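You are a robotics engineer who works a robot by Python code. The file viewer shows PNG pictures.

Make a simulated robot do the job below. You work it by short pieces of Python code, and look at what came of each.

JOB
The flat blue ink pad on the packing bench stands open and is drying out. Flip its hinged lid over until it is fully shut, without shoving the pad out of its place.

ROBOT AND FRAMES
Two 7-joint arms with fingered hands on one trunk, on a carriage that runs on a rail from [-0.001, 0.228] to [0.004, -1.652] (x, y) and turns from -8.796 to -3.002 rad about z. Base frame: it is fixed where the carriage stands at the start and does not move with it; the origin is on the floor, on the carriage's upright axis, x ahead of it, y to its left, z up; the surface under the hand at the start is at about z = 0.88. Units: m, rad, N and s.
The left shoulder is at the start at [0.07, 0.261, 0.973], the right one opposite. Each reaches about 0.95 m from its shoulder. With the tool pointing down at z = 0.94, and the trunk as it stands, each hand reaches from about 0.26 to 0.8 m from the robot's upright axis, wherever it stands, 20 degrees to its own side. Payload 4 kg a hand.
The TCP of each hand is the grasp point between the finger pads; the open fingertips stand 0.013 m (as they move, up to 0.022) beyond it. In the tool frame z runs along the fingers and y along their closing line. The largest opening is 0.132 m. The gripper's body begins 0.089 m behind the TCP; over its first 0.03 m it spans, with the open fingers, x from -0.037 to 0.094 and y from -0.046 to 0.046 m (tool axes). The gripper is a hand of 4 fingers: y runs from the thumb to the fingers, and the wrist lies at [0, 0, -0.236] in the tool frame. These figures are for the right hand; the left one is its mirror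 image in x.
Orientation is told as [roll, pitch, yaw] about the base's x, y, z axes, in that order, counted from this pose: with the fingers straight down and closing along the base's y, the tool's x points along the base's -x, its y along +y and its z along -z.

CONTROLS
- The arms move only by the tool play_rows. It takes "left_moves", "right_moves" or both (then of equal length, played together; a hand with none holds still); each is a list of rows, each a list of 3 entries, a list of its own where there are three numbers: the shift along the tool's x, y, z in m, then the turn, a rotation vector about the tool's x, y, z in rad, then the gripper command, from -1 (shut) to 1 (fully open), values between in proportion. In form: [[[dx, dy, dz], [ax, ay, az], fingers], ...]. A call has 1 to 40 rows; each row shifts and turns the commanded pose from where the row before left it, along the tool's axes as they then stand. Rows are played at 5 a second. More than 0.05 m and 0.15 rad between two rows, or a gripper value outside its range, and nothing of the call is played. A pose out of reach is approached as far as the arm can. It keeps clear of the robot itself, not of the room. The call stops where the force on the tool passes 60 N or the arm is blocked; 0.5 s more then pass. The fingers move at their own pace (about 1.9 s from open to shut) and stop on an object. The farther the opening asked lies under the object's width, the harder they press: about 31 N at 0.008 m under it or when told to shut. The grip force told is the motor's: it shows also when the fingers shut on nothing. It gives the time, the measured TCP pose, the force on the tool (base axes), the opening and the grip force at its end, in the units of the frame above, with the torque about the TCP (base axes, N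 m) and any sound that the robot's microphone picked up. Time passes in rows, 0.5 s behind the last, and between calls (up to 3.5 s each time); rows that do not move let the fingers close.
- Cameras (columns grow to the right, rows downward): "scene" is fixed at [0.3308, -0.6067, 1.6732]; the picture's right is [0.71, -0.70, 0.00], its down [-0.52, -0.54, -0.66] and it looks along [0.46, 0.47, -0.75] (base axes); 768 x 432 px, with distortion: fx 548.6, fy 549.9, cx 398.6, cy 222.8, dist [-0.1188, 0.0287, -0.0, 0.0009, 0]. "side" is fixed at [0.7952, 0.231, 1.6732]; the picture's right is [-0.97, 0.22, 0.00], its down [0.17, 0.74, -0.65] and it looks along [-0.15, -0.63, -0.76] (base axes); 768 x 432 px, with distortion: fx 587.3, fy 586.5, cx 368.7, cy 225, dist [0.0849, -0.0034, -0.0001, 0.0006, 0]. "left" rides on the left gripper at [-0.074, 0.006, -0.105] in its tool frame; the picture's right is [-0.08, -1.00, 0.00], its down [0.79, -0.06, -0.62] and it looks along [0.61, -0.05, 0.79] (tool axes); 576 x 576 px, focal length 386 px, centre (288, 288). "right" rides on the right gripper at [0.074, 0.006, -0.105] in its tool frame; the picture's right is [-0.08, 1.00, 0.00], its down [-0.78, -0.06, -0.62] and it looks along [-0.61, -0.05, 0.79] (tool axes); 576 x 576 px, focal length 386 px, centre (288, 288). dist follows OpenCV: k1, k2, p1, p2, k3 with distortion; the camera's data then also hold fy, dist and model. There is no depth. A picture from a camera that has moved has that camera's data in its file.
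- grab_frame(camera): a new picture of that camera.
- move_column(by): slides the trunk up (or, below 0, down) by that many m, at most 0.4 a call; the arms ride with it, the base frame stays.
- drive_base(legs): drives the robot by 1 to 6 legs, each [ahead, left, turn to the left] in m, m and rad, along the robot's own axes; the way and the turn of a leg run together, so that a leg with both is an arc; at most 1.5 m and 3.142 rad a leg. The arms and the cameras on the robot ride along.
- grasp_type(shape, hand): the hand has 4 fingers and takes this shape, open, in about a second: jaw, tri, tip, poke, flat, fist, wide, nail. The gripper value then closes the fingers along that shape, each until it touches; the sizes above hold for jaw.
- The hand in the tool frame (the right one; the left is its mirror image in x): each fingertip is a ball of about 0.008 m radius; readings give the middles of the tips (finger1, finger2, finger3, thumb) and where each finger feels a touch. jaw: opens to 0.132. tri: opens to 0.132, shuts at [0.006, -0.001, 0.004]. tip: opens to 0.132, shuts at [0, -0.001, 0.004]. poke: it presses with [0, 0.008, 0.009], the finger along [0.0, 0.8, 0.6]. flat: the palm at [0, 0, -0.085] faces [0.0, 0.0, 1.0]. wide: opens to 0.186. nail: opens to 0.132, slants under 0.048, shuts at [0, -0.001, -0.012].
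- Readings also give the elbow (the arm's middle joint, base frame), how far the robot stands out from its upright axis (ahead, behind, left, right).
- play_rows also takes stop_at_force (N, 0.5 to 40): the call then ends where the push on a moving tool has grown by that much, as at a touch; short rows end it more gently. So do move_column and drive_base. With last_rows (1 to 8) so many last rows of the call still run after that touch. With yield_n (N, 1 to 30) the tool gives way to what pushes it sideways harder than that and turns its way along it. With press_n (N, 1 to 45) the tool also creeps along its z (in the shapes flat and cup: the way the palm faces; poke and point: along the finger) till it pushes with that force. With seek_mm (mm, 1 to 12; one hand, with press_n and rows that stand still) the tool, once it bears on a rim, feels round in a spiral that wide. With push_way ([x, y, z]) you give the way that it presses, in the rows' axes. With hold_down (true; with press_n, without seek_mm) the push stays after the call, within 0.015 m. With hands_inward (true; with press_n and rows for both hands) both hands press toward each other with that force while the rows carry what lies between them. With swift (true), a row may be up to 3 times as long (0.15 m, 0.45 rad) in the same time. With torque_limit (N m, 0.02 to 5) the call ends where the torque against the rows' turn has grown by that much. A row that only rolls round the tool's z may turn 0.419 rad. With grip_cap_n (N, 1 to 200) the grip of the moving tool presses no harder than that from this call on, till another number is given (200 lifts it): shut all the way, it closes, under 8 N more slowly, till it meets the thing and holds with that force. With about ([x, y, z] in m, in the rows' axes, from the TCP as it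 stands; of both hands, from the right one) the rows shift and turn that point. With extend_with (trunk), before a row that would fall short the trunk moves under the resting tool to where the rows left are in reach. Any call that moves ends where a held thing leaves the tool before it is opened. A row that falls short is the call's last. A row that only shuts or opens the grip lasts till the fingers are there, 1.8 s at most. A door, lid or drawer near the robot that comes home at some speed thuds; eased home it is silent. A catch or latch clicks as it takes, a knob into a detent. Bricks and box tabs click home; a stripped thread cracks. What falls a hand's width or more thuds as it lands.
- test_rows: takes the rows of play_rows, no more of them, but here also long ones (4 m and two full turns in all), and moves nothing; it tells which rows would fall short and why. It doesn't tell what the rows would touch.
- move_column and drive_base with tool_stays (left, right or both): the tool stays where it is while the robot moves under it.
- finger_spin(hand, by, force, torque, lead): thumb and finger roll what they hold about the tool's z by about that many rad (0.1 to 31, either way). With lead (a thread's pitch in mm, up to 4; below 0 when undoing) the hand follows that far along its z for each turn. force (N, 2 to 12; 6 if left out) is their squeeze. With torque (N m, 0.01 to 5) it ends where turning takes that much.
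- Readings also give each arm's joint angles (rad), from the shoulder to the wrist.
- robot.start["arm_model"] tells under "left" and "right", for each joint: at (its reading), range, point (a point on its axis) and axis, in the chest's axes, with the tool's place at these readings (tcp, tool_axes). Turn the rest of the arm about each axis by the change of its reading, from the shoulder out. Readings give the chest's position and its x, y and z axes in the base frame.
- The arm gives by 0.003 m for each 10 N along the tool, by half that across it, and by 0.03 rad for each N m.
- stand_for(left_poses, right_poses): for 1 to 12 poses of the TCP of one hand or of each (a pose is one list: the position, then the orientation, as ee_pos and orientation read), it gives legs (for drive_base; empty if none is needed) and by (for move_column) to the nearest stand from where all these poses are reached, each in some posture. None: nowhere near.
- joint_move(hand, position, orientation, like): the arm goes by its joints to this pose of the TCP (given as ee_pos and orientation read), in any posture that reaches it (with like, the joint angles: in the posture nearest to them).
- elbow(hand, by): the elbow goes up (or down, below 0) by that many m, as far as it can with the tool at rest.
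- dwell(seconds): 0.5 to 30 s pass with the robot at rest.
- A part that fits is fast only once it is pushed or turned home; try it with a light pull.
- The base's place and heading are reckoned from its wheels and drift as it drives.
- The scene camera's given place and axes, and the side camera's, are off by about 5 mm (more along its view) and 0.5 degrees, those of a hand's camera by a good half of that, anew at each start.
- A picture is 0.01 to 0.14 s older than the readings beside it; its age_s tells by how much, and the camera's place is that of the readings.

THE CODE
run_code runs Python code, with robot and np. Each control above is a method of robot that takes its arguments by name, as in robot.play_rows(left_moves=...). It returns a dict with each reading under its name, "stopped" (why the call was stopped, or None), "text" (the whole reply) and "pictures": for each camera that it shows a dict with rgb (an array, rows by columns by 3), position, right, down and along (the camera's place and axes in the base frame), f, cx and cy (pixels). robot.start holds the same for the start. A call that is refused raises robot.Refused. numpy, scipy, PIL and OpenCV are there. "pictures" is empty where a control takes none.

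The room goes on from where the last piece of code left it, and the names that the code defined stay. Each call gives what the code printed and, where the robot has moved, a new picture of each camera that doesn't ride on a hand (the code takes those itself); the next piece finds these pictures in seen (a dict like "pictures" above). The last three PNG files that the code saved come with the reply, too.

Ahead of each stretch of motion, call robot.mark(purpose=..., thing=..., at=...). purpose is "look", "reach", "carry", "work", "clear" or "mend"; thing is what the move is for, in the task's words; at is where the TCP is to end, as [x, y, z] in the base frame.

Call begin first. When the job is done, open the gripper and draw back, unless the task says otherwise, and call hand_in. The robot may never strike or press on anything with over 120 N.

Request:
begin()

```text
The code runs in /workdir/runs/start0.
time_s: 0.0
left_ee_pos: [0.5495, -0.0097, 1.1441]
left_orientation: [-0.002, 0.0, -0.001]
left_ft_force: [0.4, 1.2, -0.5]
left_ft_torque: [-0.01, 0.03, 0.0]
left_opening: 0.1319
left_gripper_force: 0.0
left_shape: jaw
left_fingertips: [[-0.0227, 0.0736, 0.0055], [-0.0004, 0.0747, 0.0047], [0.0236, 0.0747, 0.0047], [-0.0008, -0.0754, 0.0042]]
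left_joint angles: [2.337, -0.091, -1.96, 0.534, -0.789, 2.011, -0.922]
left_elbow: [0.343, 0.199, 1.2162]
right_ee_pos: [0.3998, -0.4573, 1.0906]
right_orientation: [-0.001, -0.002, -0.001]
right_ft_force: [0.0, -0.5, 0.0]
right_ft_torque: [0.02, -0.02, -0.01]
right_opening: 0.1321
right_gripper_force: 0.1
right_shape: jaw
right_fingertips: [[0.0222, 0.0744, 0.0052], [-0.0003, 0.0745, 0.005], [-0.0228, 0.0741, 0.0048], [0.0003, -0.0745, 0.0035]]
right_joint angles: [0.079, 2.4, 0.075, 1.529, -0.74, 1.731, 1.599]
right_elbow: [0.0804, -0.5121, 1.2528]
trunk travel left (down, up): [-0.45, 0.49]
robot x, y, heading: [-0.0012, -0.0008, 0.002]
stands out: [0.649, 0.218, 0.438, 1.862]
chest position: [0.0005, 0.0005, 0.972]
chest axes: [[1.0, 0.0, 0.0], [0.0, 1.0, 0.0], [0.0, 0.0, 1.0]]
at 0 s; pictures: scene, side
```

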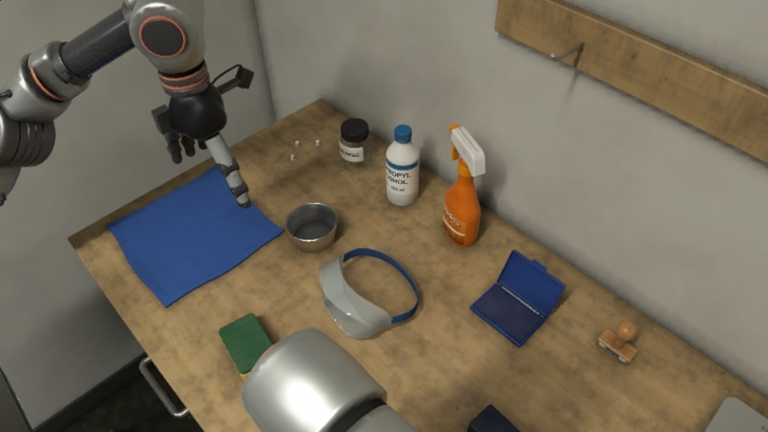

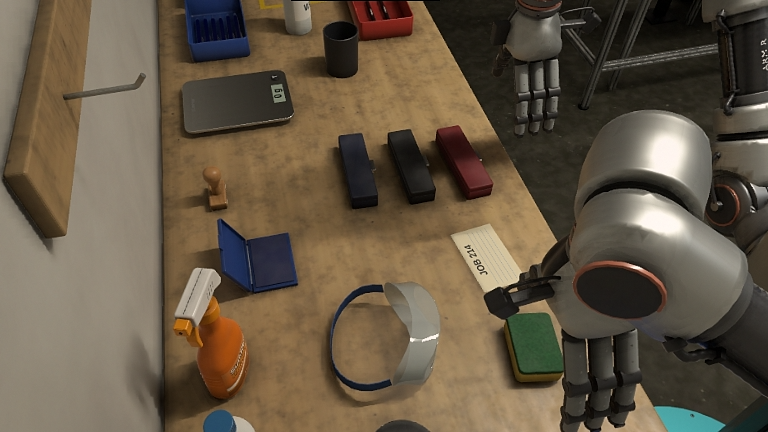

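```python
import numpy as np, cv2
from PIL import Image
print(robot.start.keys())
P=robot.start['pictures']
for k,v in P.items():
    print(k,{a:b for a,b in v.items() if a!='rgb'})
print(robot.start['arm_model'])
def crop(img,box,s,name):
    x0,y0,x1,y1=box
    im=Image.fromarray(img[y0:y1,x0:x1]).resize(((x1-x0)*s,(y1-y0)*s),Image.BICUBIC); im.save(name)
crop(P['scene']['rgb'],(455,235,585,360),8,'a.png')
crop(P['side']['rgb'],(200,200,320,310),8,'b.png')
L=robot.grab_frame(camera='left');R=robot.grab_frame(camera='right')
print(L.keys())
Image.fromarray(np.hstack([L['pictures']['left']['rgb'],R['pictures']['right']['rgb']])).save('c.png')
```

```text
dict_keys(['stopped', 'text', 'time_s', 'left_ee_pos', 'left_orientation', 'left_ft_force', 'left_ft_torque', 'left_opening', 'left_gripper_force', 'left_shape', 'left_fingertips', 'left_joint angles', 'left_elbow', 'right_ee_pos', 'right_orientation', 'right_ft_force', 'right_ft_torque', 'right_opening', 'right_gripper_force', 'right_shape', 'right_fingertips', 'right_joint angles', 'right_elbow', 'trunk travel left (down, up)', 'robot x, y, heading', 'stands out', 'chest position', 'chest axes', 'pictures', 'arm_model'])
scene {'position': array([ 0.3308, -0.6067,  1.6732]), 'right': array([ 0.714 , -0.7002,  0.    ]), 'down': array([-0.5247, -0.535 , -0.6621]), 'along': array([ 0.4636,  0.4727, -0.7494]), 'f': 548.6, 'cx': 398.6, 'cy': 222.8, 'fy': 549.9, 'dist': array([-0.1188,  0.0287, -0.    ,  0.0009,  0.    ]), 'model': 'radial', 'age_s': 0.086}
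right {'position': array([ 0.3261, -0.4527,  1.1915]), 'right': array([ 7.71e-02,  9.97e-01, -4.00e-04]), 'down': array([ 0.7836, -0.0604,  0.6183]), 'along': array([ 0.6164, -0.048 , -0.7859]), 'f': 386.5, 'cx': 288.0, 'cy': 288.0, 'age_s': 0.063}
left {'position': array([ 0.6234, -0.0054,  1.25  ]), 'right': array([ 7.75e-02, -9.97e-01, -5.00e-04]), 'down': array([-0.7855, -0.0614,  0.6158]), 'along': array([-0.6139, -0.0474, -0.788 ]), 'f': 386.5, 'cx': 288.0, 'cy': 288.0, 'age_s': 0.069}
side {'position': array([0.7952, 0.231 , 1.6732]), 'right': array([-0.9746,  0.2241,  0.    ]), 'down': array([ 0.1705,  0.7414, -0.649 ]), 'along': array([-0.1455, -0.6325, -0.7608]), 'f': 587.3, 'cx': 368.7, 'cy': 225.0, 'fy': 586.5, 'dist': array([ 0.0849, -0.0034, -0.0001,  0.0006,  0.    ]), 'model': 'radial', 'age_s': 0.069}
{'left': {'at': [2.33734, -0.09041, -1.95983, 0.53477, -0.78976, 2.00992, -0.92084], 'range': [[-1.15192, 2.96706], [-0.40143, 2.56563], [-2.56563, 2.56563], [0.03491, 2.51327], [-2.86234, 2.86234], [-2.00713, 2.00713], [-3.00197, 3.00197]], 'point': [[0.07, 0.1879, 0.0], [0.07, 0.261, 0.0], [0.1502, 0.2509, 0.0772], [0.3437, 0.1985, 0.247], [0.4258, 0.164, 0.312], [0.5486, -0.0106, 0.4076], [0.5486, -0.0106, 0.3526]], 'axis': [[0.0, -1.0, 0.0], [-0.6936, 0.0, 0.7203], [-0.7174, 0.0904, -0.6908], [0.6665, 0.3778, -0.6427], [-0.7206, 0.5474, -0.4255], [0.6049, 0.7963, -0.0001], [-0.0002, 0.0003, 1.0]], 'slides': [False, False, False, False, False, False, False], 'tcp': [0.5486, -0.0106, 0.1712], 'tool_axes': [[-1.0, -0.0003, -0.0002], [-0.0003, 1.0, -0.0003], [0.0002, -0.0003, -1.0]]}, 'right': {'at': [0.07871, 2.39983, 0.0754, 1.52978, -0.73985, 1.73067, 1.59907], 'range': [[-1.15192, 2.96706], [-0.40143, 2.56563], [-2.56563, 2.56563], [0.03491, 2.51327], [-2.86234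, 2.86234], [-2.00713, 2.00713], [-3.00197, 3.00197]], 'point': [[0.07, -0.1879, 0.0], [0.07, -0.261, 0.0], [0.0635, -0.3366, 0.0822], [0.0794, -0.511, 0.2779], [0.1807, -0.5293, 0.3176], [0.4006, -0.4583, 0.3533], [0.4006, -0.4583, 0.2983]], 'axis': [[0.0, -1.0, 0.0], [-0.9969, 0.0, -0.0786], [-0.058, -0.6756, 0.735], [-0.1281, 0.7352, 0.6656], [0.9869, 0.0278, 0.1592], [-0.0282, 0.9996, 0.0001], [0.0, 0.0001, -1.0]], 'slides': [False, False, False, False, False, False, False], 'tcp': [0.4006, -0.4583, 0.117], 'tool_axes': [[-1.0, 0.0002, 0.0], [0.0002, 1.0, 0.0001], [0.0, 0.0001, -1.0]]}}
dict_keys(['stopped', 'text', 'taken', 'pictures'])
at 0 s; pictures: a.png, b.png, c.png
```

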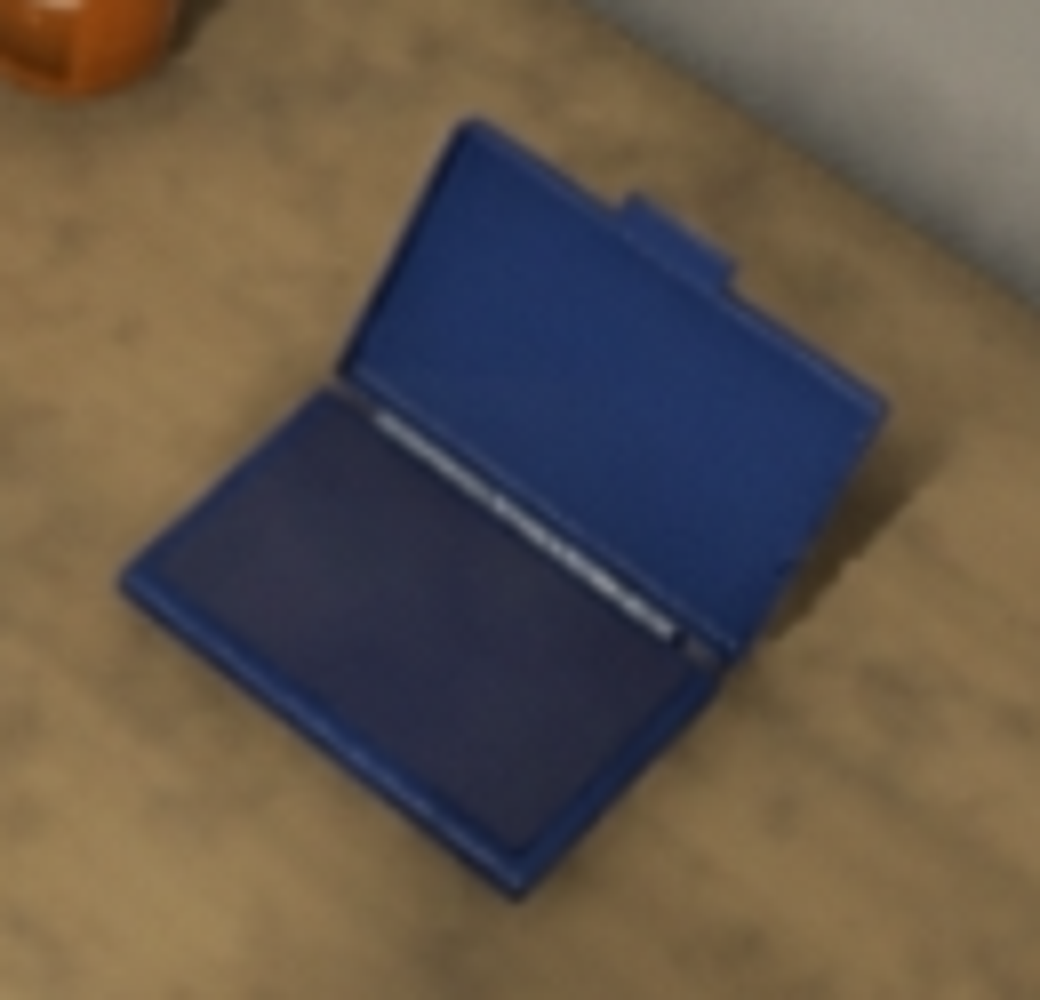

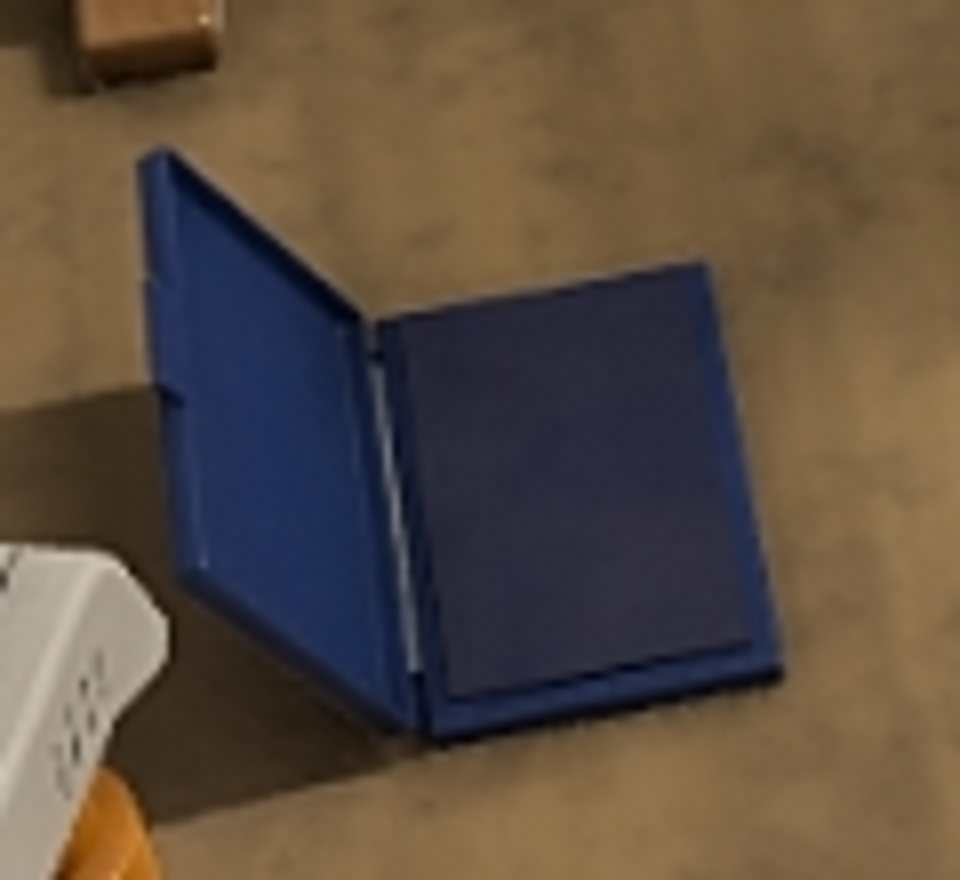

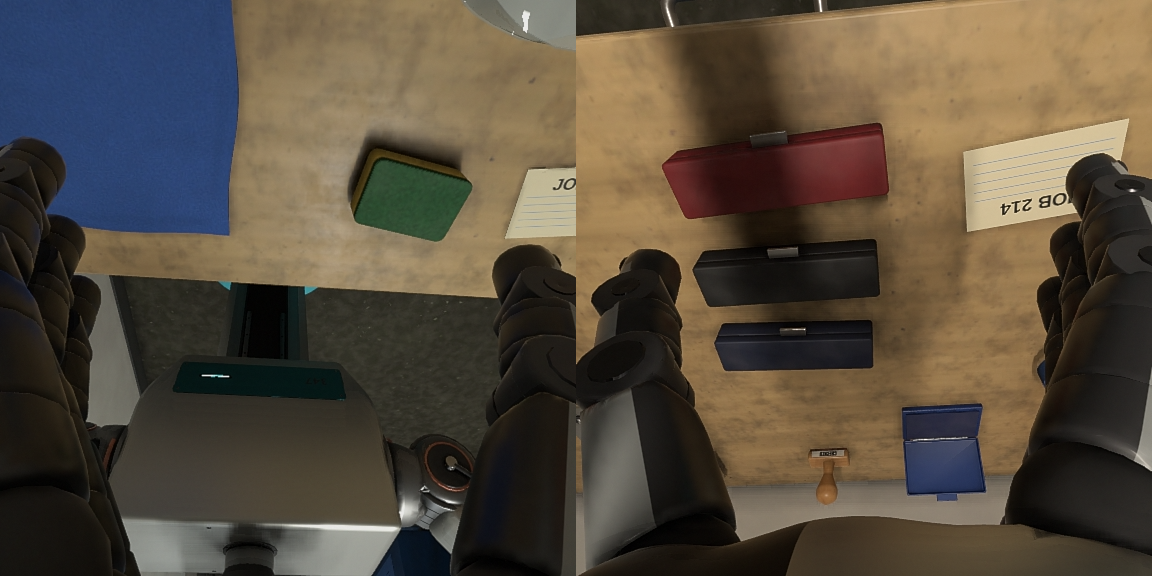

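```python
Rc=R['pictures']['right']
crop(Rc['rgb'],(310,390,430,510),8,'a.png')
def K(c): return np.array([[c['f'],0,c['cx']],[0,c.get('fy',c['f']),c['cy']],[0,0,1.]])
def ray(c,u,v):
    d=np.array(c.get('dist',np.zeros(5)),float)
    p=cv2.undistortPoints(np.array([[[u,v]]],float),K(c),d)[0,0]
    r=p[0]*np.array(c['right'])+p[1]*np.array(c['down'])+np.array(c['along'])
    return np.array(c['position']),r/np.linalg.norm(r)
def tri(obs):
    A=np.zeros((3,3));b=np.zeros(3);rs=[]
    for c,u,v in obs:
        o,r=ray(c,u,v);M=np.eye(3)-np.outer(r,r);A+=M;b+=M@o;rs.append((M,o))
    x=np.linalg.solve(A,b)
    return x,[float(np.linalg.norm(M@(x-o))) for M,o in rs]
def proj(c,X):
    X=np.atleast_2d(X)-np.array(c['position'])
    Q=np.stack([X@np.array(c['right']),X@np.array(c['down']),X@np.array(c['along'])],1)
    d=np.array(c.get('dist',np.zeros(5)),float)
    return cv2.projectPoints(Q,np.zeros(3),np.zeros(3),K(c),d)[0][:,0]
def onz(c,u,v,z):
    o,r=ray(c,u,v);return o+r*(z-o[2])/r[2]
sc=lambda x,y:(P['scene'],455+x/8-.5,235+y/8-.5)
sd=lambda x,y:(P['side'],200+x/8-.5,200+y/8-.5)
pts={'front +y top':(sc(122,578),sd(783,665)),'front -y top':(sc(518,880),sd(706,263)),
'back +y':(sc(330,385),sd(432,730)),'back -y':(sc(718,680),sd(378,323)),
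'lid +y':(sc(470,120),sd(188,572)),'lid -y':(sc(886,403),sd(160,150)),
'rod +y':(sc(378,420),sd(416,670)),'rod -y':(sc(672,635),sd(376,365))}
np.set_printoptions(precision=4,suppress=True)
for k,o in pts.items():
    x,e=tri(o);print(k,x,np.round(e,4),proj(Rc,x)[0], (proj(Rc,x)[0]-[310,390]+.5)*8)
```

```text
front +y top [ 0.7802 -0.3296  0.8803] [0.0057 0.0057] [405.6391 404.2874] [769.1128 118.2996]
front -y top [ 0.7808 -0.4355  0.8843] [0.0061 0.0061] [326.851  410.6561] [138.8081 169.2489]
back +y [ 0.8511 -0.3292  0.8809] [0.0058 0.0058] [400.6274 433.7729] [729.0193 354.1829]
back -y [ 0.8511 -0.436   0.8816] [0.0068 0.0068] [327.0822 437.3028] [140.658  382.4221]
lid +y [ 0.8865 -0.3293  0.9447] [0.0069 0.0069] [408.4852 490.1781] [791.8816 805.4252]
lid -y [ 0.8855 -0.4358  0.9476] [0.0059 0.0059] [331.376  494.7609] [175.008  842.0873]
rod +y [ 0.8519 -0.3432  0.8818] [0.0069 0.0069] [390.9752 435.0229] [651.8015 364.1833]
rod -y [ 0.8523 -0.4228  0.8834] [0.0071 0.0071] [336.1932 438.4793] [213.546  391.8345]
at 0 s; pictures: a.png
```

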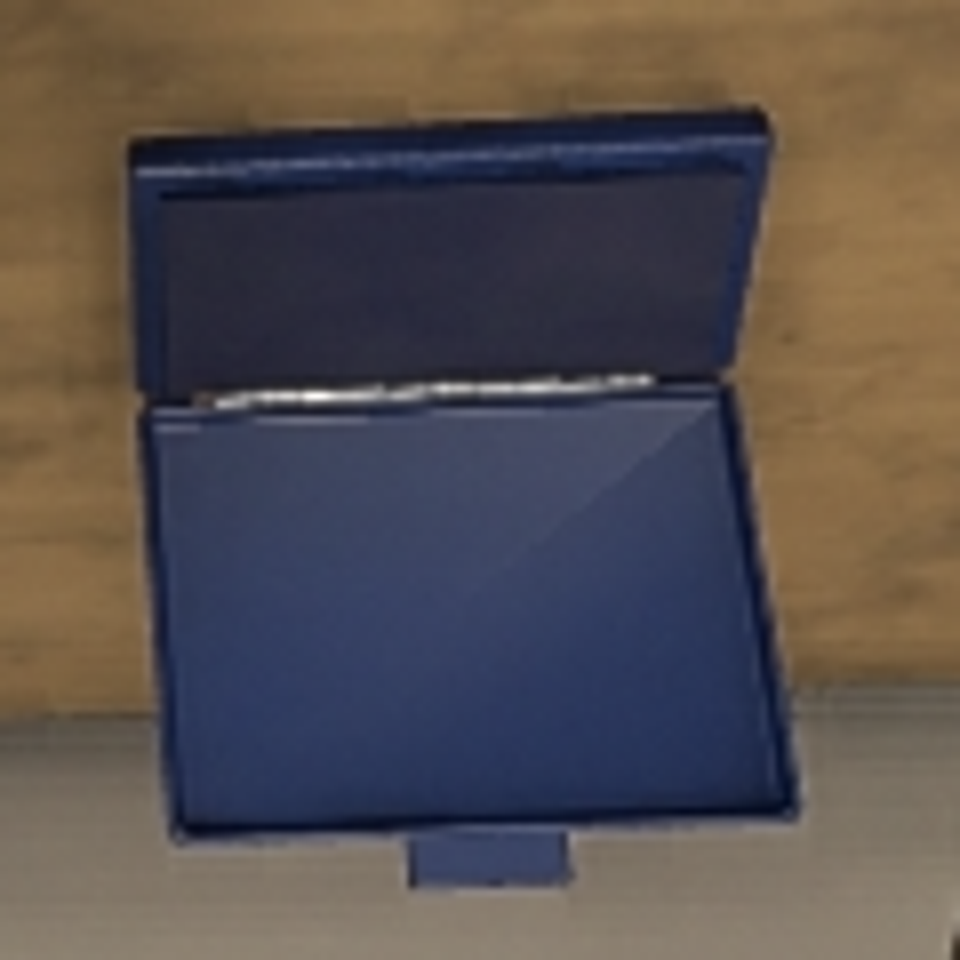

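```python
def up(img,s,name,box=None):
    if box is None: box=(0,0,img.shape[1],img.shape[0])
    crop(img,box,s,name)
up(P['scene']['rgb'],3,'a.png',(380,0,768,432))
up(P['side']['rgb'],3,'b.png',(0,0,520,432))
up(Rc['rgb'],2,'c.png')
```

```text
at 0 s; pictures: a.png, b.png, c.png
```

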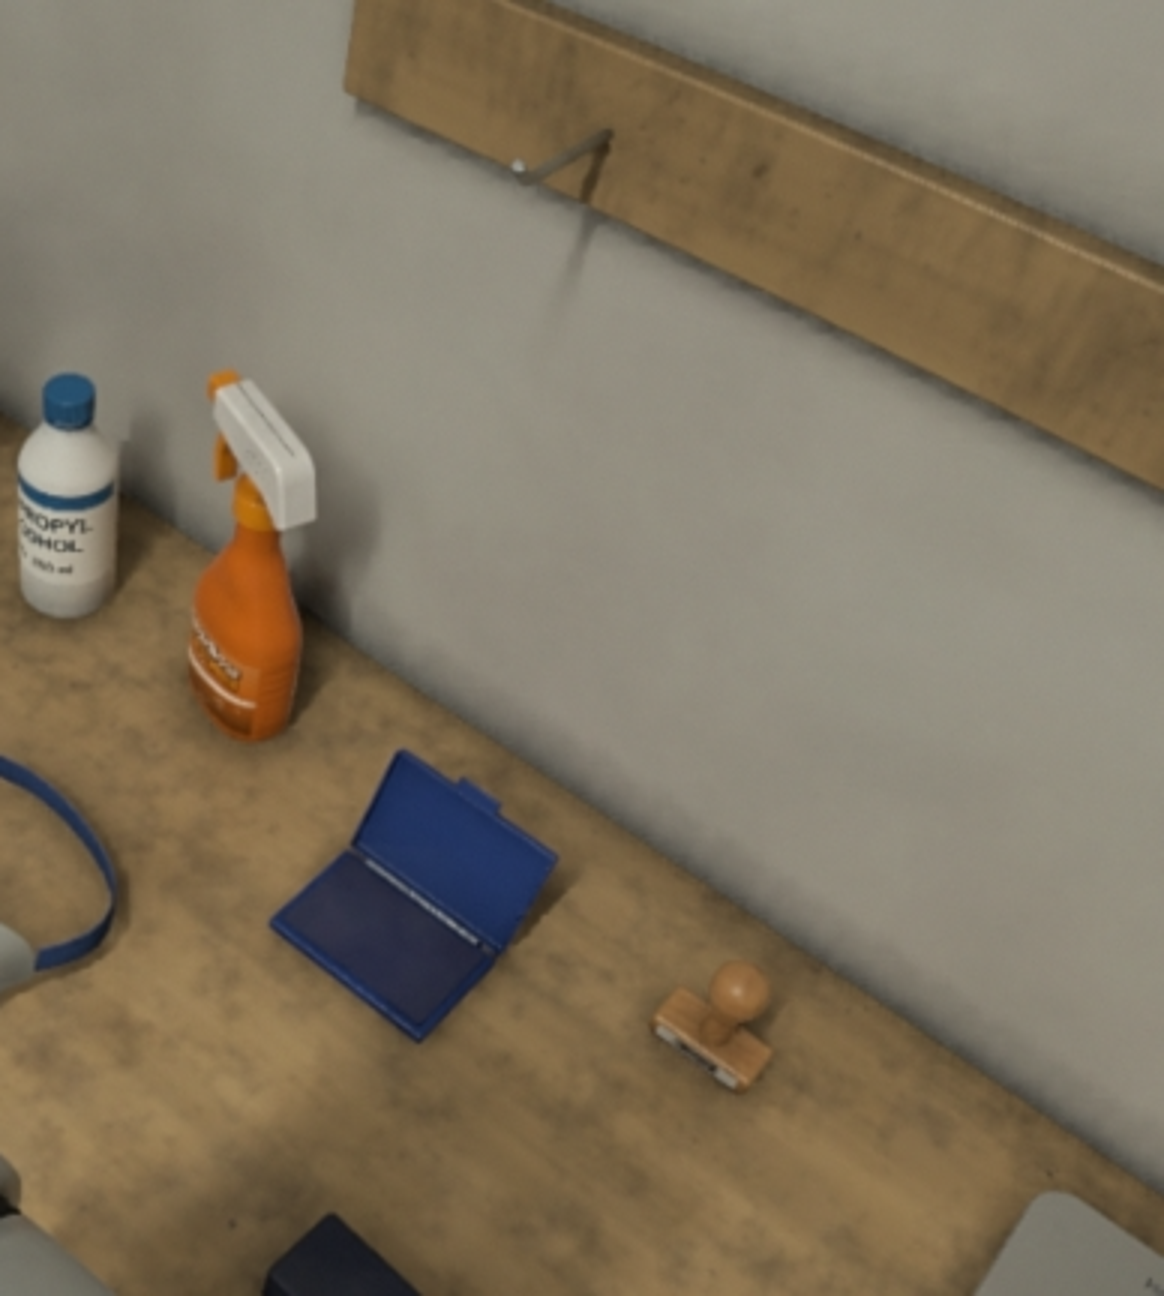

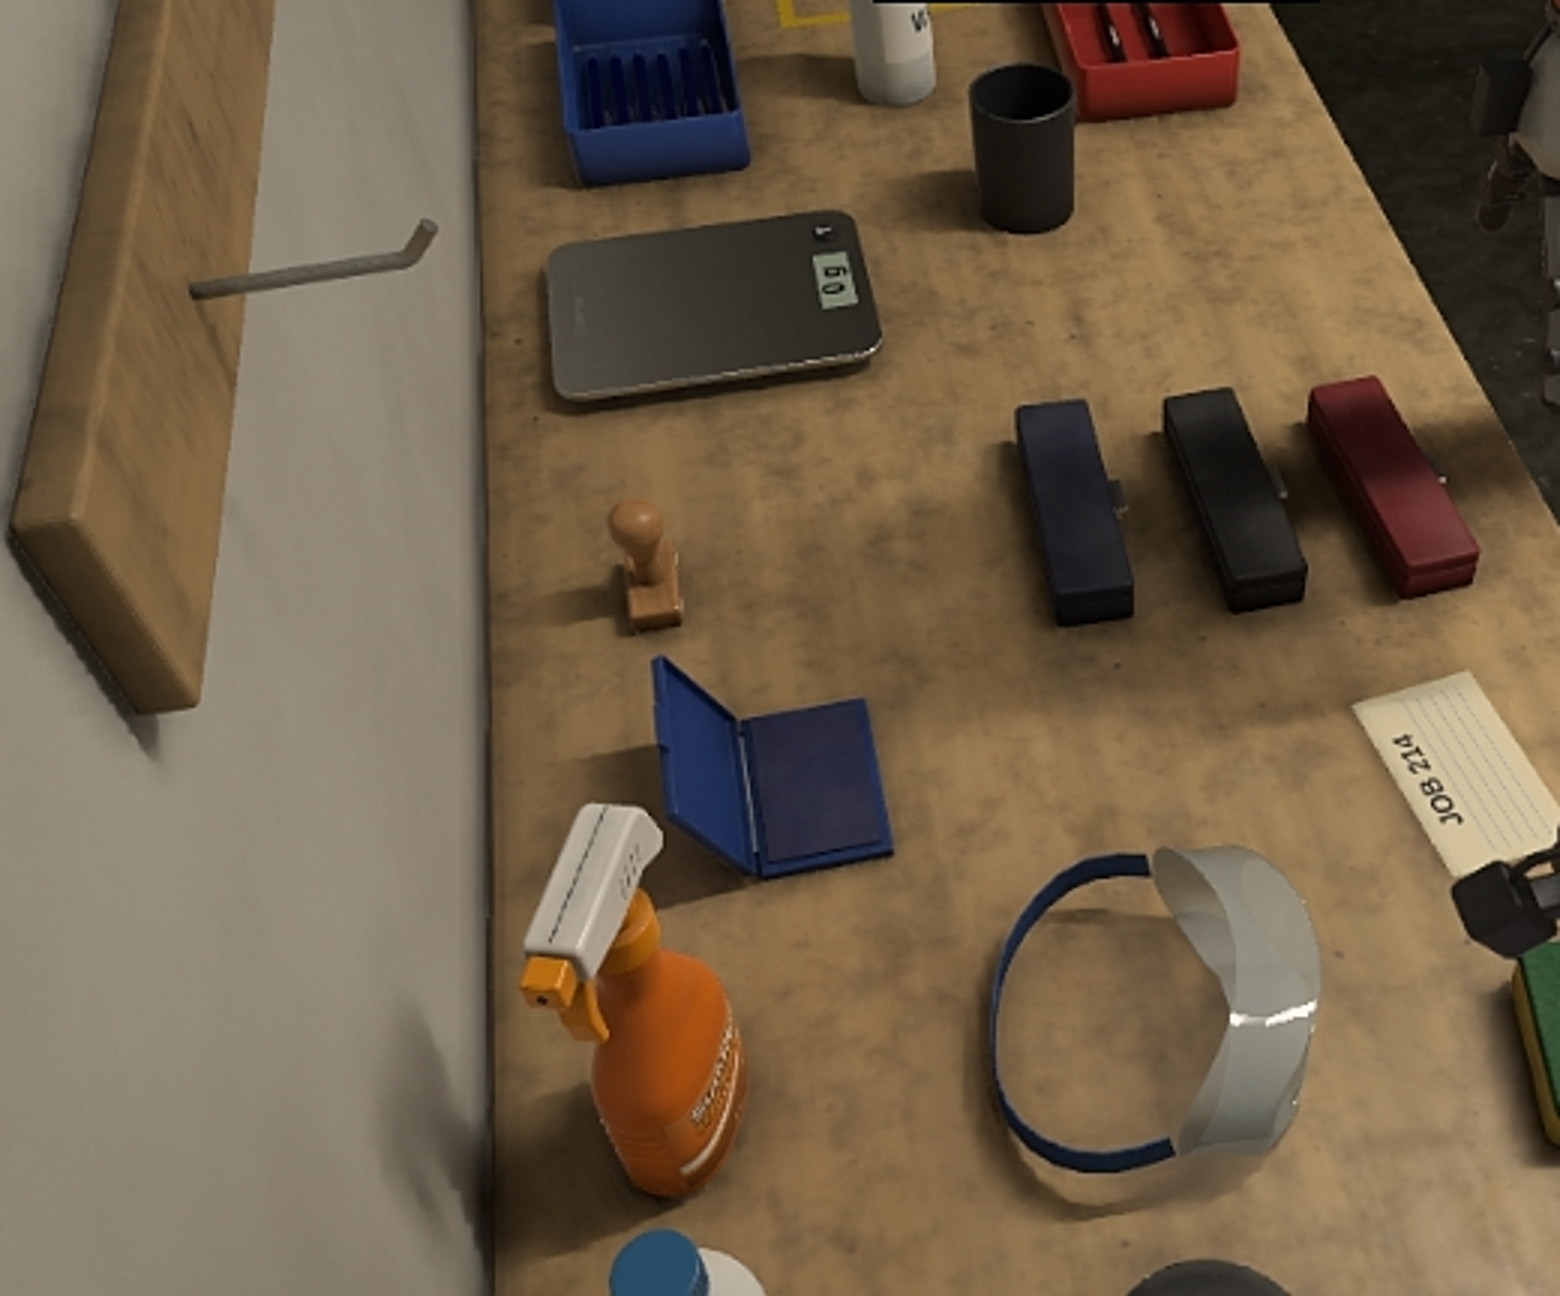

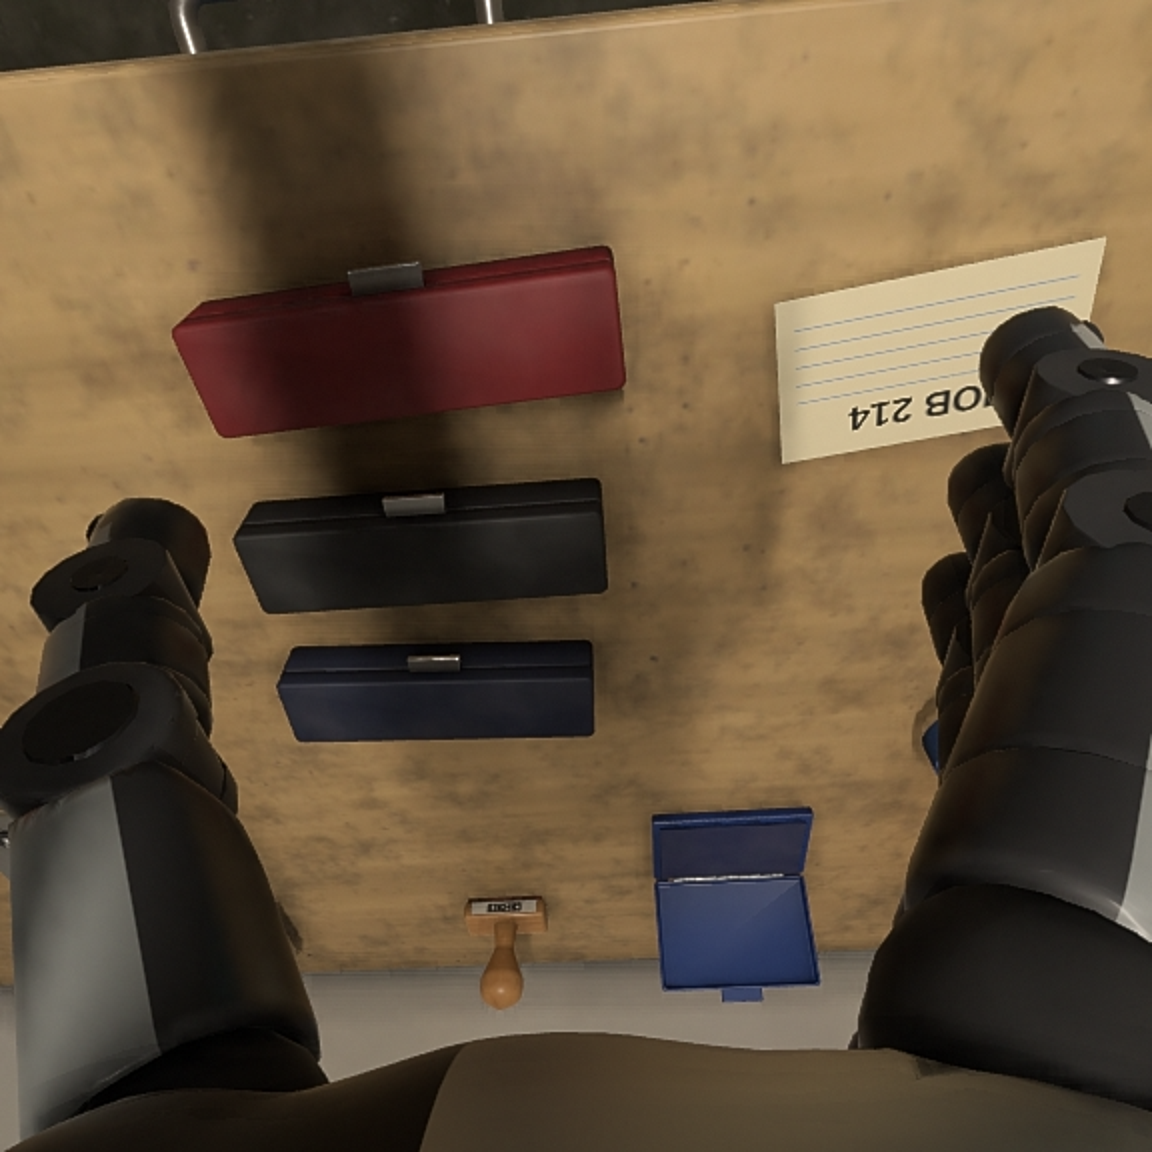

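```python
from scipy.optimize import least_squares
from scipy.spatial.transform import Rotation as Rot
S8=lambda x,y:('scene',455+x/8-.5,235+y/8-.5)
D8=lambda x,y:('side',200+x/8-.5,200+y/8-.5)
R8=lambda x,y:('right',310+x/8-.5,390+y/8-.5)
S3=lambda x,y:('scene',380+x/3-.5,y/3-.5)
D3=lambda x,y:('side',x/3-.5,y/3-.5)
R2=lambda x,y:('right',x/2-.5,y/2-.5)
obs={'f+':[S8(122,578),D8(783,662),R8(772,137)],'f-':[S8(518,880),D8(706,263),R8(133,172)],
'b+':[S8(330,385),D8(432,728),R8(733,370)],'b-':[S8(718,680),D8(378,323),R8(140,397)],
'l+':[S8(466,120),D8(196,572),R8(800,812)],'l-':[S8(886,406),D8(166,150),R8(173,836)],
'r+':[S8(378,420),D8(416,670),R8(655,380)],'r-':[S8(672,635),D8(376,365),R8(210,403)],
'tab+':[S8(632,195),D8(158,392),R8(572,884)],'tab-':[S8(738,265),D8(146,280),R8(411,887)],
'knob':[S3(740,990),D3(636,524),R2(501,988)],
'pegroot':[S3(609,134),D3(193,292)],'pegtip':[S3(518,166),D3(430,225)],
'board':[S3(346,92),D3(199,707)],
'card1':[D3(1467,671),R2(776,304)],'card2':[D3(1353,707),R2(783,463)],
'red1':[D3(1479,552),R2(611,262)],'red2':[D3(1406,566),R2(625,386)],'red3':[D3(1310,388),R2(222,437)],'red4':[D3(1376,377),R2(173,332)],
'blue1':[D3(1133,585),R2(593,668)],'blue2':[D3(1056,593),R2(594,735),S3(332,1214)],'blue3':[D3(1016,408),R2(296,741)],'blue4':[D3(1086,400),R2(277,687)],
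'cap':[S3(69,388),D3(655,1262)],
'nozzle':[S3(222,378),D3(545,972)],
}
cams={'scene':P['scene'],'side':P['side'],'right':Rc}
names=list(cams)
def adj(c,p):
    c=dict(c);Rm=Rot.from_rotvec(p[3:]).as_matrix()
    c['position']=c['position']+p[:3]
    for k in('right','down','along'):c[k]=Rm@c[k]
    return c
X0=np.array([tri([(cams[n],u,v) for n,u,v in o])[0] for o in obs.values()])
sig={'scene':(.005,.0087),'side':(.005,.0087),'right':(.003,.005)}
def res(p):
    cs={n:adj(cams[n],p[6*i:6*i+6]) for i,n in enumerate(names)}
    X=p[18:].reshape(-1,3);r=[]
    for x,(k,o) in zip(X,obs.items()):
        w=1/2. if k in('cap','nozzle') else 1/.6
        for n,u,v in o:r+=list((proj(cs[n],x)[0]-[u,v])*w)
    for i,n in enumerate(names):r+=list(p[6*i:6*i+3]/sig[n][0])+list(p[6*i+3:6*i+6]/sig[n][1])
    return np.array(r)
s=least_squares(res,np.r_[np.zeros(18),X0.ravel()],loss='soft_l1',x_scale=0.01)
print(s.cost,s.x[:18].reshape(3,6))
C={n:adj(cams[n],s.x[6*i:6*i+6]) for i,n in enumerate(names)}
X=dict(zip(obs,s.x[18:].reshape(-1,3)))
for k,x in X.items():print(k,x,[np.round(proj(C[n],x)[0]-[u,v],1).tolist() for n,u,v in obs[k]])
zt=X['card2'][2]
for a in [S3(400,680),S3(800,950),S3(1100,1150),D3(492,800),D3(486,400),R2(600,967)]:
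    print('wall',onz(C[a[0]],a[1],a[2],zt))
for a in [S3(250,738),D3(672,1195)]: print('spray base',onz(C[a[0]],a[1],a[2],zt))
print(tri([(C[n],u,v) for n,u,v in [S3(300,462),D3(612,805)]]))
```

```text
14.22351859719036 [[ 0.0019 -0.0006  0.0032 -0.001  -0.0069 -0.0022]
 [-0.0004  0.0007 -0.005   0.0024 -0.0031 -0.0017]
 [-0.0005 -0.      0.0003  0.0028  0.0004  0.0004]]
f+ [ 0.7861 -0.3274  0.8799] [[-0.2, -0.1], [-0.1, -0.0], [-0.1, -0.0]]
f- [ 0.7868 -0.4347  0.8808] [[0.1, 0.8], [-0.1, 0.0], [0.4, 0.2]]
b+ [ 0.8568 -0.327   0.8808] [[-0.5, -0.0], [-0.1, -0.0], [-0.2, 0.0]]
b- [ 0.8572 -0.4347  0.8804] [[0.2, -0.1], [0.0, -0.2], [0.2, -0.2]]
l+ [ 0.8909 -0.3267  0.9444] [[-0.1, 0.0], [0.2, 0.3], [-0.3, 0.3]]
l- [ 0.8902 -0.4351  0.9449] [[-0.7, 1.0], [-0.5, 0.0], [-0.1, 0.3]]
r+ [ 0.8579 -0.3411  0.8813] [[0.1, -0.3], [0.2, 0.1], [-0.2, -0.0]]
r- [ 0.8584 -0.4218  0.8817] [[0.5, 0.1], [0.1, -0.0], [0.3, -0.0]]
tab+ [ 0.8942 -0.3668  0.9526] [[-0.1, -0.3], [-0.1, -0.4], [0.1, -0.4]]
tab- [ 0.8945 -0.3944  0.9526] [[0.1, 0.2], [0.0, 0.1], [0.2, 0.1]]
knob [ 0.8983 -0.5511  0.9357] [[0.1, -0.1], [0.0, -0.2], [0.1, -0.2]]
pegroot [ 0.9819 -0.3094  1.2944] [[0.1, -0.1], [0.1, 0.1]]
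pegtip [ 0.9028 -0.3091  1.3096] [[0.1, -0.0], [0.0, 0.0]]
board [ 0.9833 -0.1613  1.2535] [[-0.2, 0.2], [-0.1, -0.1]]
card1 [ 0.4385 -0.3794  0.8759] [[-0.3, -0.1], [0.1, -0.1]]
card2 [ 0.5133 -0.3698  0.8754] [[-1.2, -0.4], [0.2, -0.3]]
red1 [ 0.4094 -0.4462  0.9021] [[0.1, 0.1], [-0.0, 0.0]]
red2 [ 0.4566 -0.4431  0.9041] [[0.3, 0.2], [-0.1, 0.1]]
red3 [ 0.4652 -0.6093  0.9058] [[0.2, 0.2], [-0.1, 0.1]]
red4 [ 0.4205 -0.6112  0.9066] [[-0.4, -0.5], [0.1, -0.1]]
blue1 [ 0.6179 -0.4663  0.8986] [[0.8, 1.8], [-0.3, 0.4]]
blue2 [ 0.6648 -0.4691  0.904 ] [[0.4, 0.3], [-0.5, 0.0], [-0.0, -0.4]]
blue3 [ 0.6566 -0.6374  0.904 ] [[-0.0, -0.1], [0.0, -0.0]]
blue4 [ 0.6109 -0.6331  0.9058] [[-0.1, -0.2], [0.1, -0.1]]
cap [ 0.8964 -0.0516  1.0458] [[0.5, -0.2], [0.3, 0.1]]
nozzle [ 0.9212 -0.1489  1.0953] [[0.7, -0.4], [0.4, 0.2]]
wall [ 0.9906 -0.2645  0.8754]
wall [ 0.9931 -0.5584  0.8754]
wall [ 0.9975 -0.7458  0.8754]
wall [ 0.996  -0.4137  0.8754]
wall [ 0.9967 -0.7563  0.8754]
wall [ 1.0017 -0.4841  0.8754]
spray base [ 0.8835 -0.2278  0.8754]
spray base [ 0.9152 -0.1597  0.8754]
(array([ 0.896 , -0.2241,  1.0932]), [0.0015714858175153185, 0.0015714858175150577])
at 0 s; pictures: none, as the robot has not moved
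```

```python
robot.mark(purpose='reach',thing='lid of the blue ink pad',at=[0.912,-0.381,0.94])
r=robot.grasp_type(shape='poke',hand='right')
print(r['text'])
g=robot.grab_frame(camera='right')['pictures']['right']
Image.fromarray(g['rgb']).resize((1152,1152)).save('a.png')
g2=robot.grab_frame(camera='side')['pictures']['side']
crop(g2['rgb'],(470,0,620,150),6,'b.png')
```

```text
time_s: 1.6
left_ee_pos: [0.5495, -0.0097, 1.1441]
left_orientation: [-0.002, 0.0, -0.001]
left_ft_force: [0.0, 0.2, -0.9]
left_ft_torque: [0.0, -0.03, 0.01]
left_opening: 0.1319
left_gripper_force: 0.0
left_shape: jaw
left_fingertips: [[-0.0227, 0.0736, 0.0055], [-0.0004, 0.0747, 0.0047], [0.0236, 0.0747, 0.0047], [-0.0008, -0.0754, 0.0042]]
left_joint angles: [2.337, -0.091, -1.96, 0.534, -0.789, 2.011, -0.922]
left_elbow: [0.3432, 0.1997, 1.2207]
right_ee_pos: [0.3998, -0.4573, 1.0906]
right_orientation: [-0.001, -0.002, -0.001]
right_ft_force: [0.8, 1.5, -0.8]
right_ft_torque: [0.0, 0.01, 0.02]
right_opening: 0.0
right_gripper_force: 0.0
right_shape: poke
right_fingertips: [[0.023, 0.0085, -0.031], [0.0009, 0.0114, -0.0273], [-0.023, 0.0092, -0.0312], [0.0003, 0.0053, 0.0034]]
right_joint angles: [0.079, 2.4, 0.075, 1.529, -0.74, 1.731, 1.599]
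right_elbow: [0.0804, -0.5121, 1.2528]
trunk travel left (down, up): [-0.45, 0.49]
robot x, y, heading: [-0.0012, -0.0008, 0.002]
stands out: [0.649, 0.218, 0.438, 1.862]
chest position: [0.0005, 0.0005, 0.972]
chest axes: [[1.0, 0.0, 0.0], [0.0, 1.0, 0.0], [0.0, 0.0, 1.0]]
at 2 s; pictures: scene, side, a.png, b.png
```

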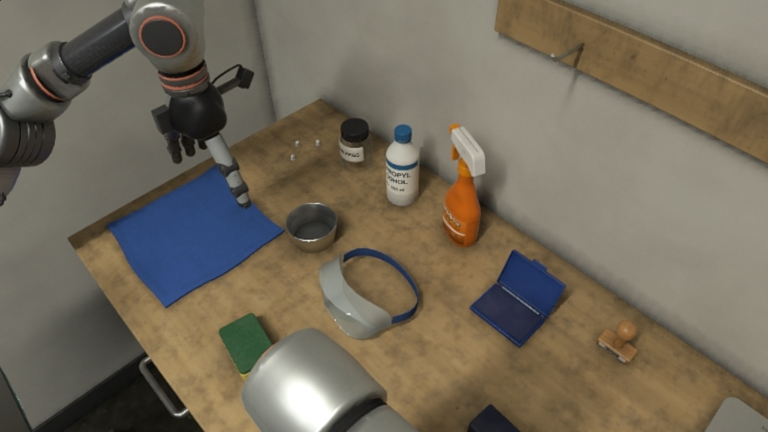

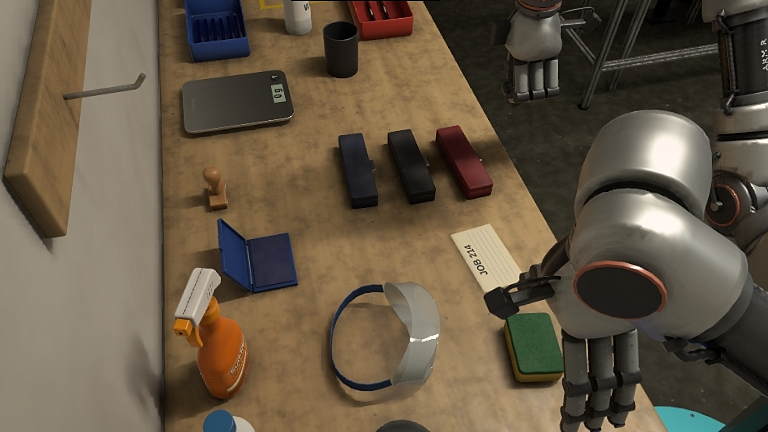

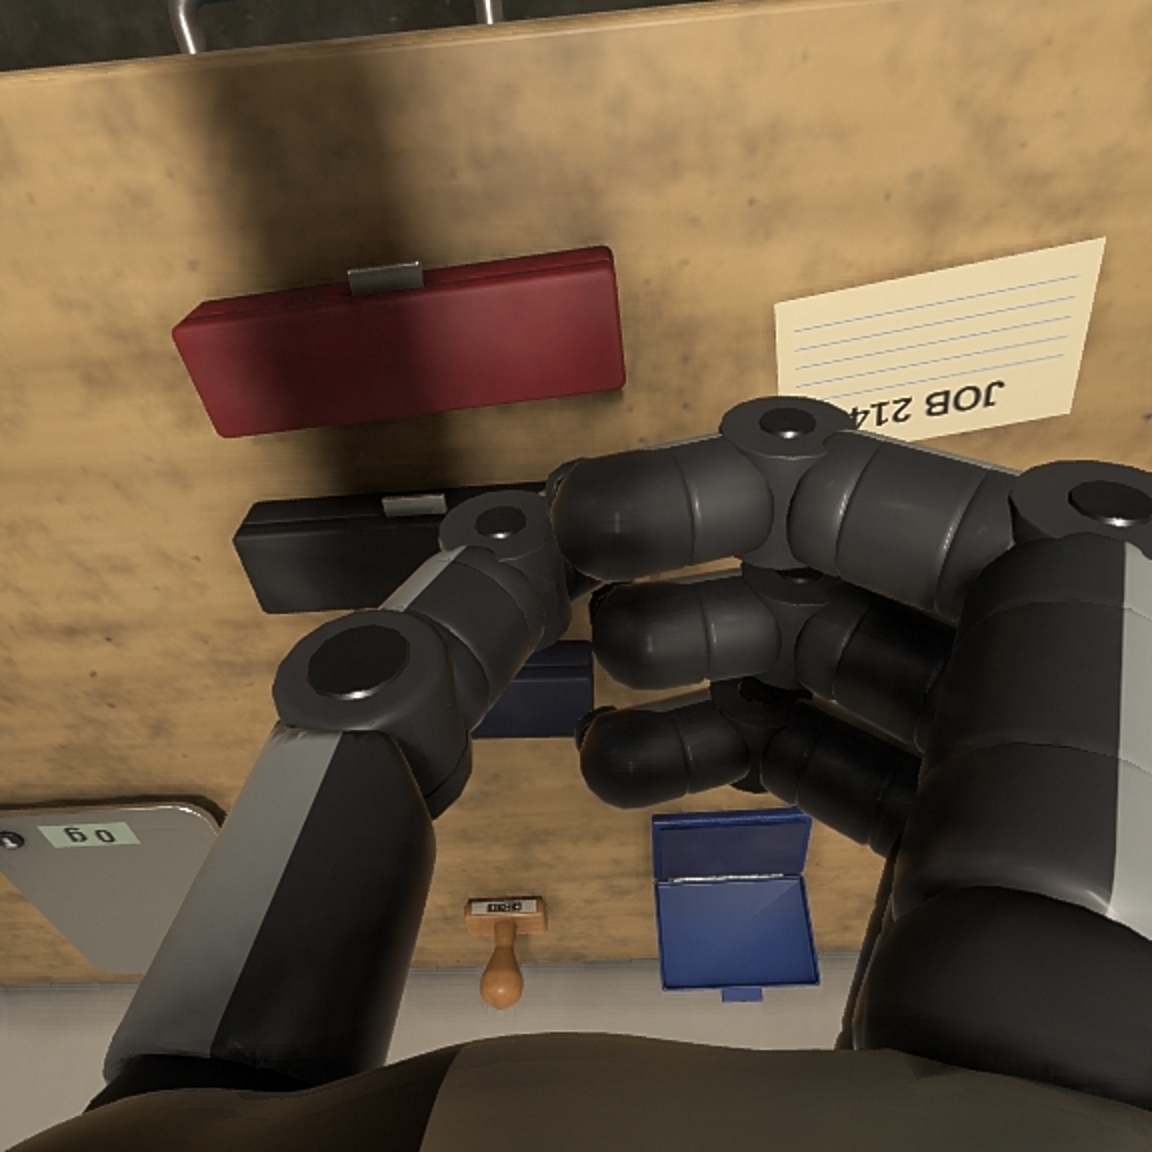

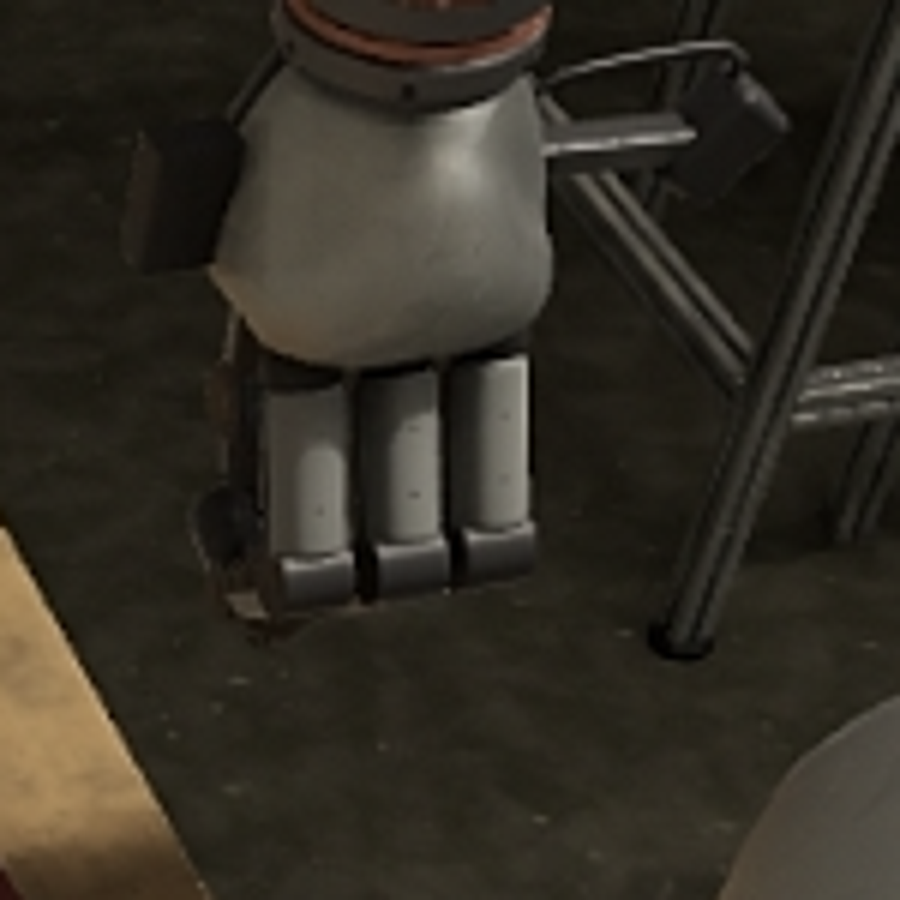

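```python
R0=np.diag([-1.,1,-1])
def Rof(o): return Rot.from_euler('xyz',o).as_matrix()@R0
# finger joints in the tool frame, from the hand picture
Rt=Rof(r['right_orientation']);pt=np.array(r['right_ee_pos'])
print('cam in tool',Rt.T@(g['position']-pt))
def intool(u,v,x):
    o,d=ray(g,u/2-.5,v/2-.5);o=Rt.T@(o-pt);d=Rt.T@d;return o+d*(x-o[0])/d[0]
for n,a in {'thumb dip':(500,521,.010),'thumb pip':(358,661,.011),'f1 dip':(787,423,.033),'f1 pip':(1110,500,.034),'f1 tip':(608,517,.023),'f2 tip':(645,637,.001),'f3 tip':(630,757,-.023)}.items():print(n,intool(*a))
M=robot.start['arm_model']['right']
def fk(q):
    T=np.eye(4);pts=[]
    for a,p,d in zip(M['axis'],M['point'],np.array(q)-M['at']):
        pts.append(T[:3,:3]@p+T[:3,3])
        a=np.array(a)/np.linalg.norm(a);Rm=Rot.from_rotvec(a*d).as_matrix();A=np.eye(4);A[:3,:3]=Rm;A[:3,3]=p-Rm@p;T=T@A
    return T[:3,:3]@M['tcp']+T[:3,3],T[:3,:3]@np.array(M['tool_axes']).T,np.array(pts)
for e in [0.035,.2,.4,.6,.8,1.0]:
    q=list(M['at']);q[3]=e;p=fk(q)[2];print(e,np.linalg.norm(p[5]-p[1]))
for t in (0.15,0.26,0.35):
    poses=[[0.918,-0.386,0.975,0,-t,0],[0.918,-0.386,0.938,0,-t,0],[0.87,-0.386,0.955,0,-t,0],[0.795,-0.386,0.895,0,-t,0]]
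    s_=robot.stand_for(right_poses=poses);print(t,s_['text'])
```

```text
cam in tool [ 0.0735  0.0044 -0.1011]
thumb dip [ 0.01   -0.0119 -0.0051]
thumb pip [ 0.011  -0.0265 -0.0347]
f1 dip [ 0.033   0.0244 -0.0241]
f1 pip [ 0.034   0.0478 -0.0442]
f1 tip [ 0.023   0.0043 -0.0253]
f2 tip [ 0.001   0.0083 -0.0225]
f3 tip [-0.023   0.0054 -0.0237]
0.035 0.7062042529033834
0.2 0.7041523413710458
0.4 0.6953014726518468
0.6 0.6795650808549628
0.8 0.6571048168014334
1.0 0.6281521647421557
0.15 legs: [[0.0008, -0.2974, 0.0], [0.0, 0.0, 1.047]]
by: 0.2
0.26 legs: [[0.0006, -0.2224, 0.0], [0.0, 0.0, 1.047]]
by: 0.2
0.35 legs: [[0.0006, -0.2224, 0.0], [0.0, 0.0, 1.047]]
by: 0.2
at 2 s; pictures: scene, side
```

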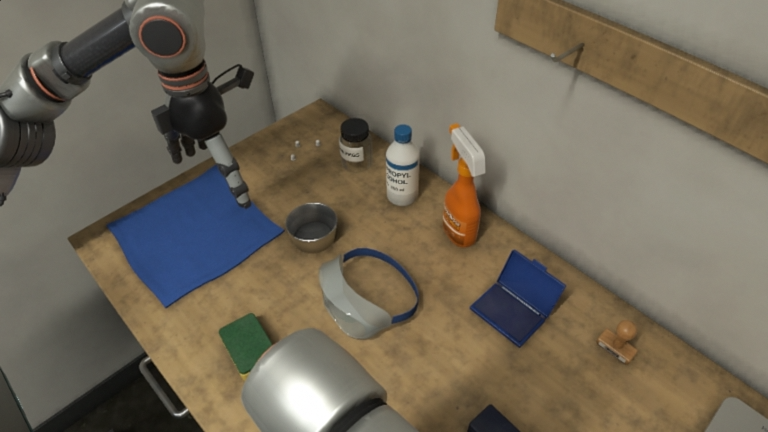

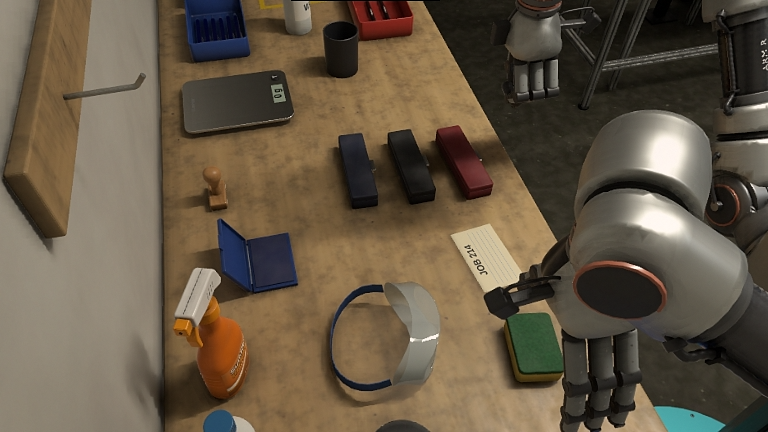

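```python
robot.mark(purpose='reach',thing='lid of the blue ink pad',at=[0.607,-0.285,1.09])
r=robot.drive_base(legs=[[0.0,-0.29,0.85]])
print(r['text'])
g1=robot.grab_frame(camera='right')['pictures']['right']
Image.fromarray(g1['rgb']).resize((1152,1152)).save('a.png')
```

```text
time_s: 4.4
left_ee_pos: [0.3835, 0.1309, 1.1436]
left_orientation: [0.0, -0.001, 0.823]
left_ft_force: [1.0, -0.7, -0.9]
left_ft_torque: [0.01, -0.01, -0.04]
left_opening: 0.1319
left_gripper_force: 0.1
left_shape: jaw
left_fingertips: [[-0.0227, 0.0736, 0.0055], [-0.0004, 0.0747, 0.0047], [0.0236, 0.0747, 0.0047], [-0.0008, -0.0754, 0.0042]]
left_joint angles: [2.337, -0.091, -1.96, 0.534, -0.789, 2.011, -0.922]
left_elbow: [0.0901, 0.1251, 1.2197]
right_ee_pos: [0.6082, -0.2824, 1.0902]
right_orientation: [0.0, 0.001, 0.823]
right_ft_force: [0.0, 0.1, -0.1]
right_ft_torque: [0.03, 0.05, -0.03]
right_opening: 0.0
right_gripper_force: 0.1
right_shape: poke
right_fingertips: [[0.0229, 0.0106, -0.0331], [-0.0003, 0.0112, -0.0324], [-0.0232, 0.0115, -0.0331], [0.0012, 0.0008, 0.0028]]
right_joint angles: [0.079, 2.4, 0.075, 1.529, -0.74, 1.731, 1.599]
right_elbow: [0.4268, -0.5539, 1.2518]
trunk travel left (down, up): [-0.45, 0.49]
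robot x, y, heading: [-0.0012, -0.2629, 0.822]
stands out: [0.649, 1.251, 0.568, 1.18]
chest position: [0.0008, -0.2654, 0.9728]
chest axes: [[0.6807, 0.7326, 0.0003], [-0.7326, 0.6807, 0.0], [-0.0001, -0.0002, 1.0]]
cut short: leg 1
at 4 s; pictures: scene, side, a.png
```

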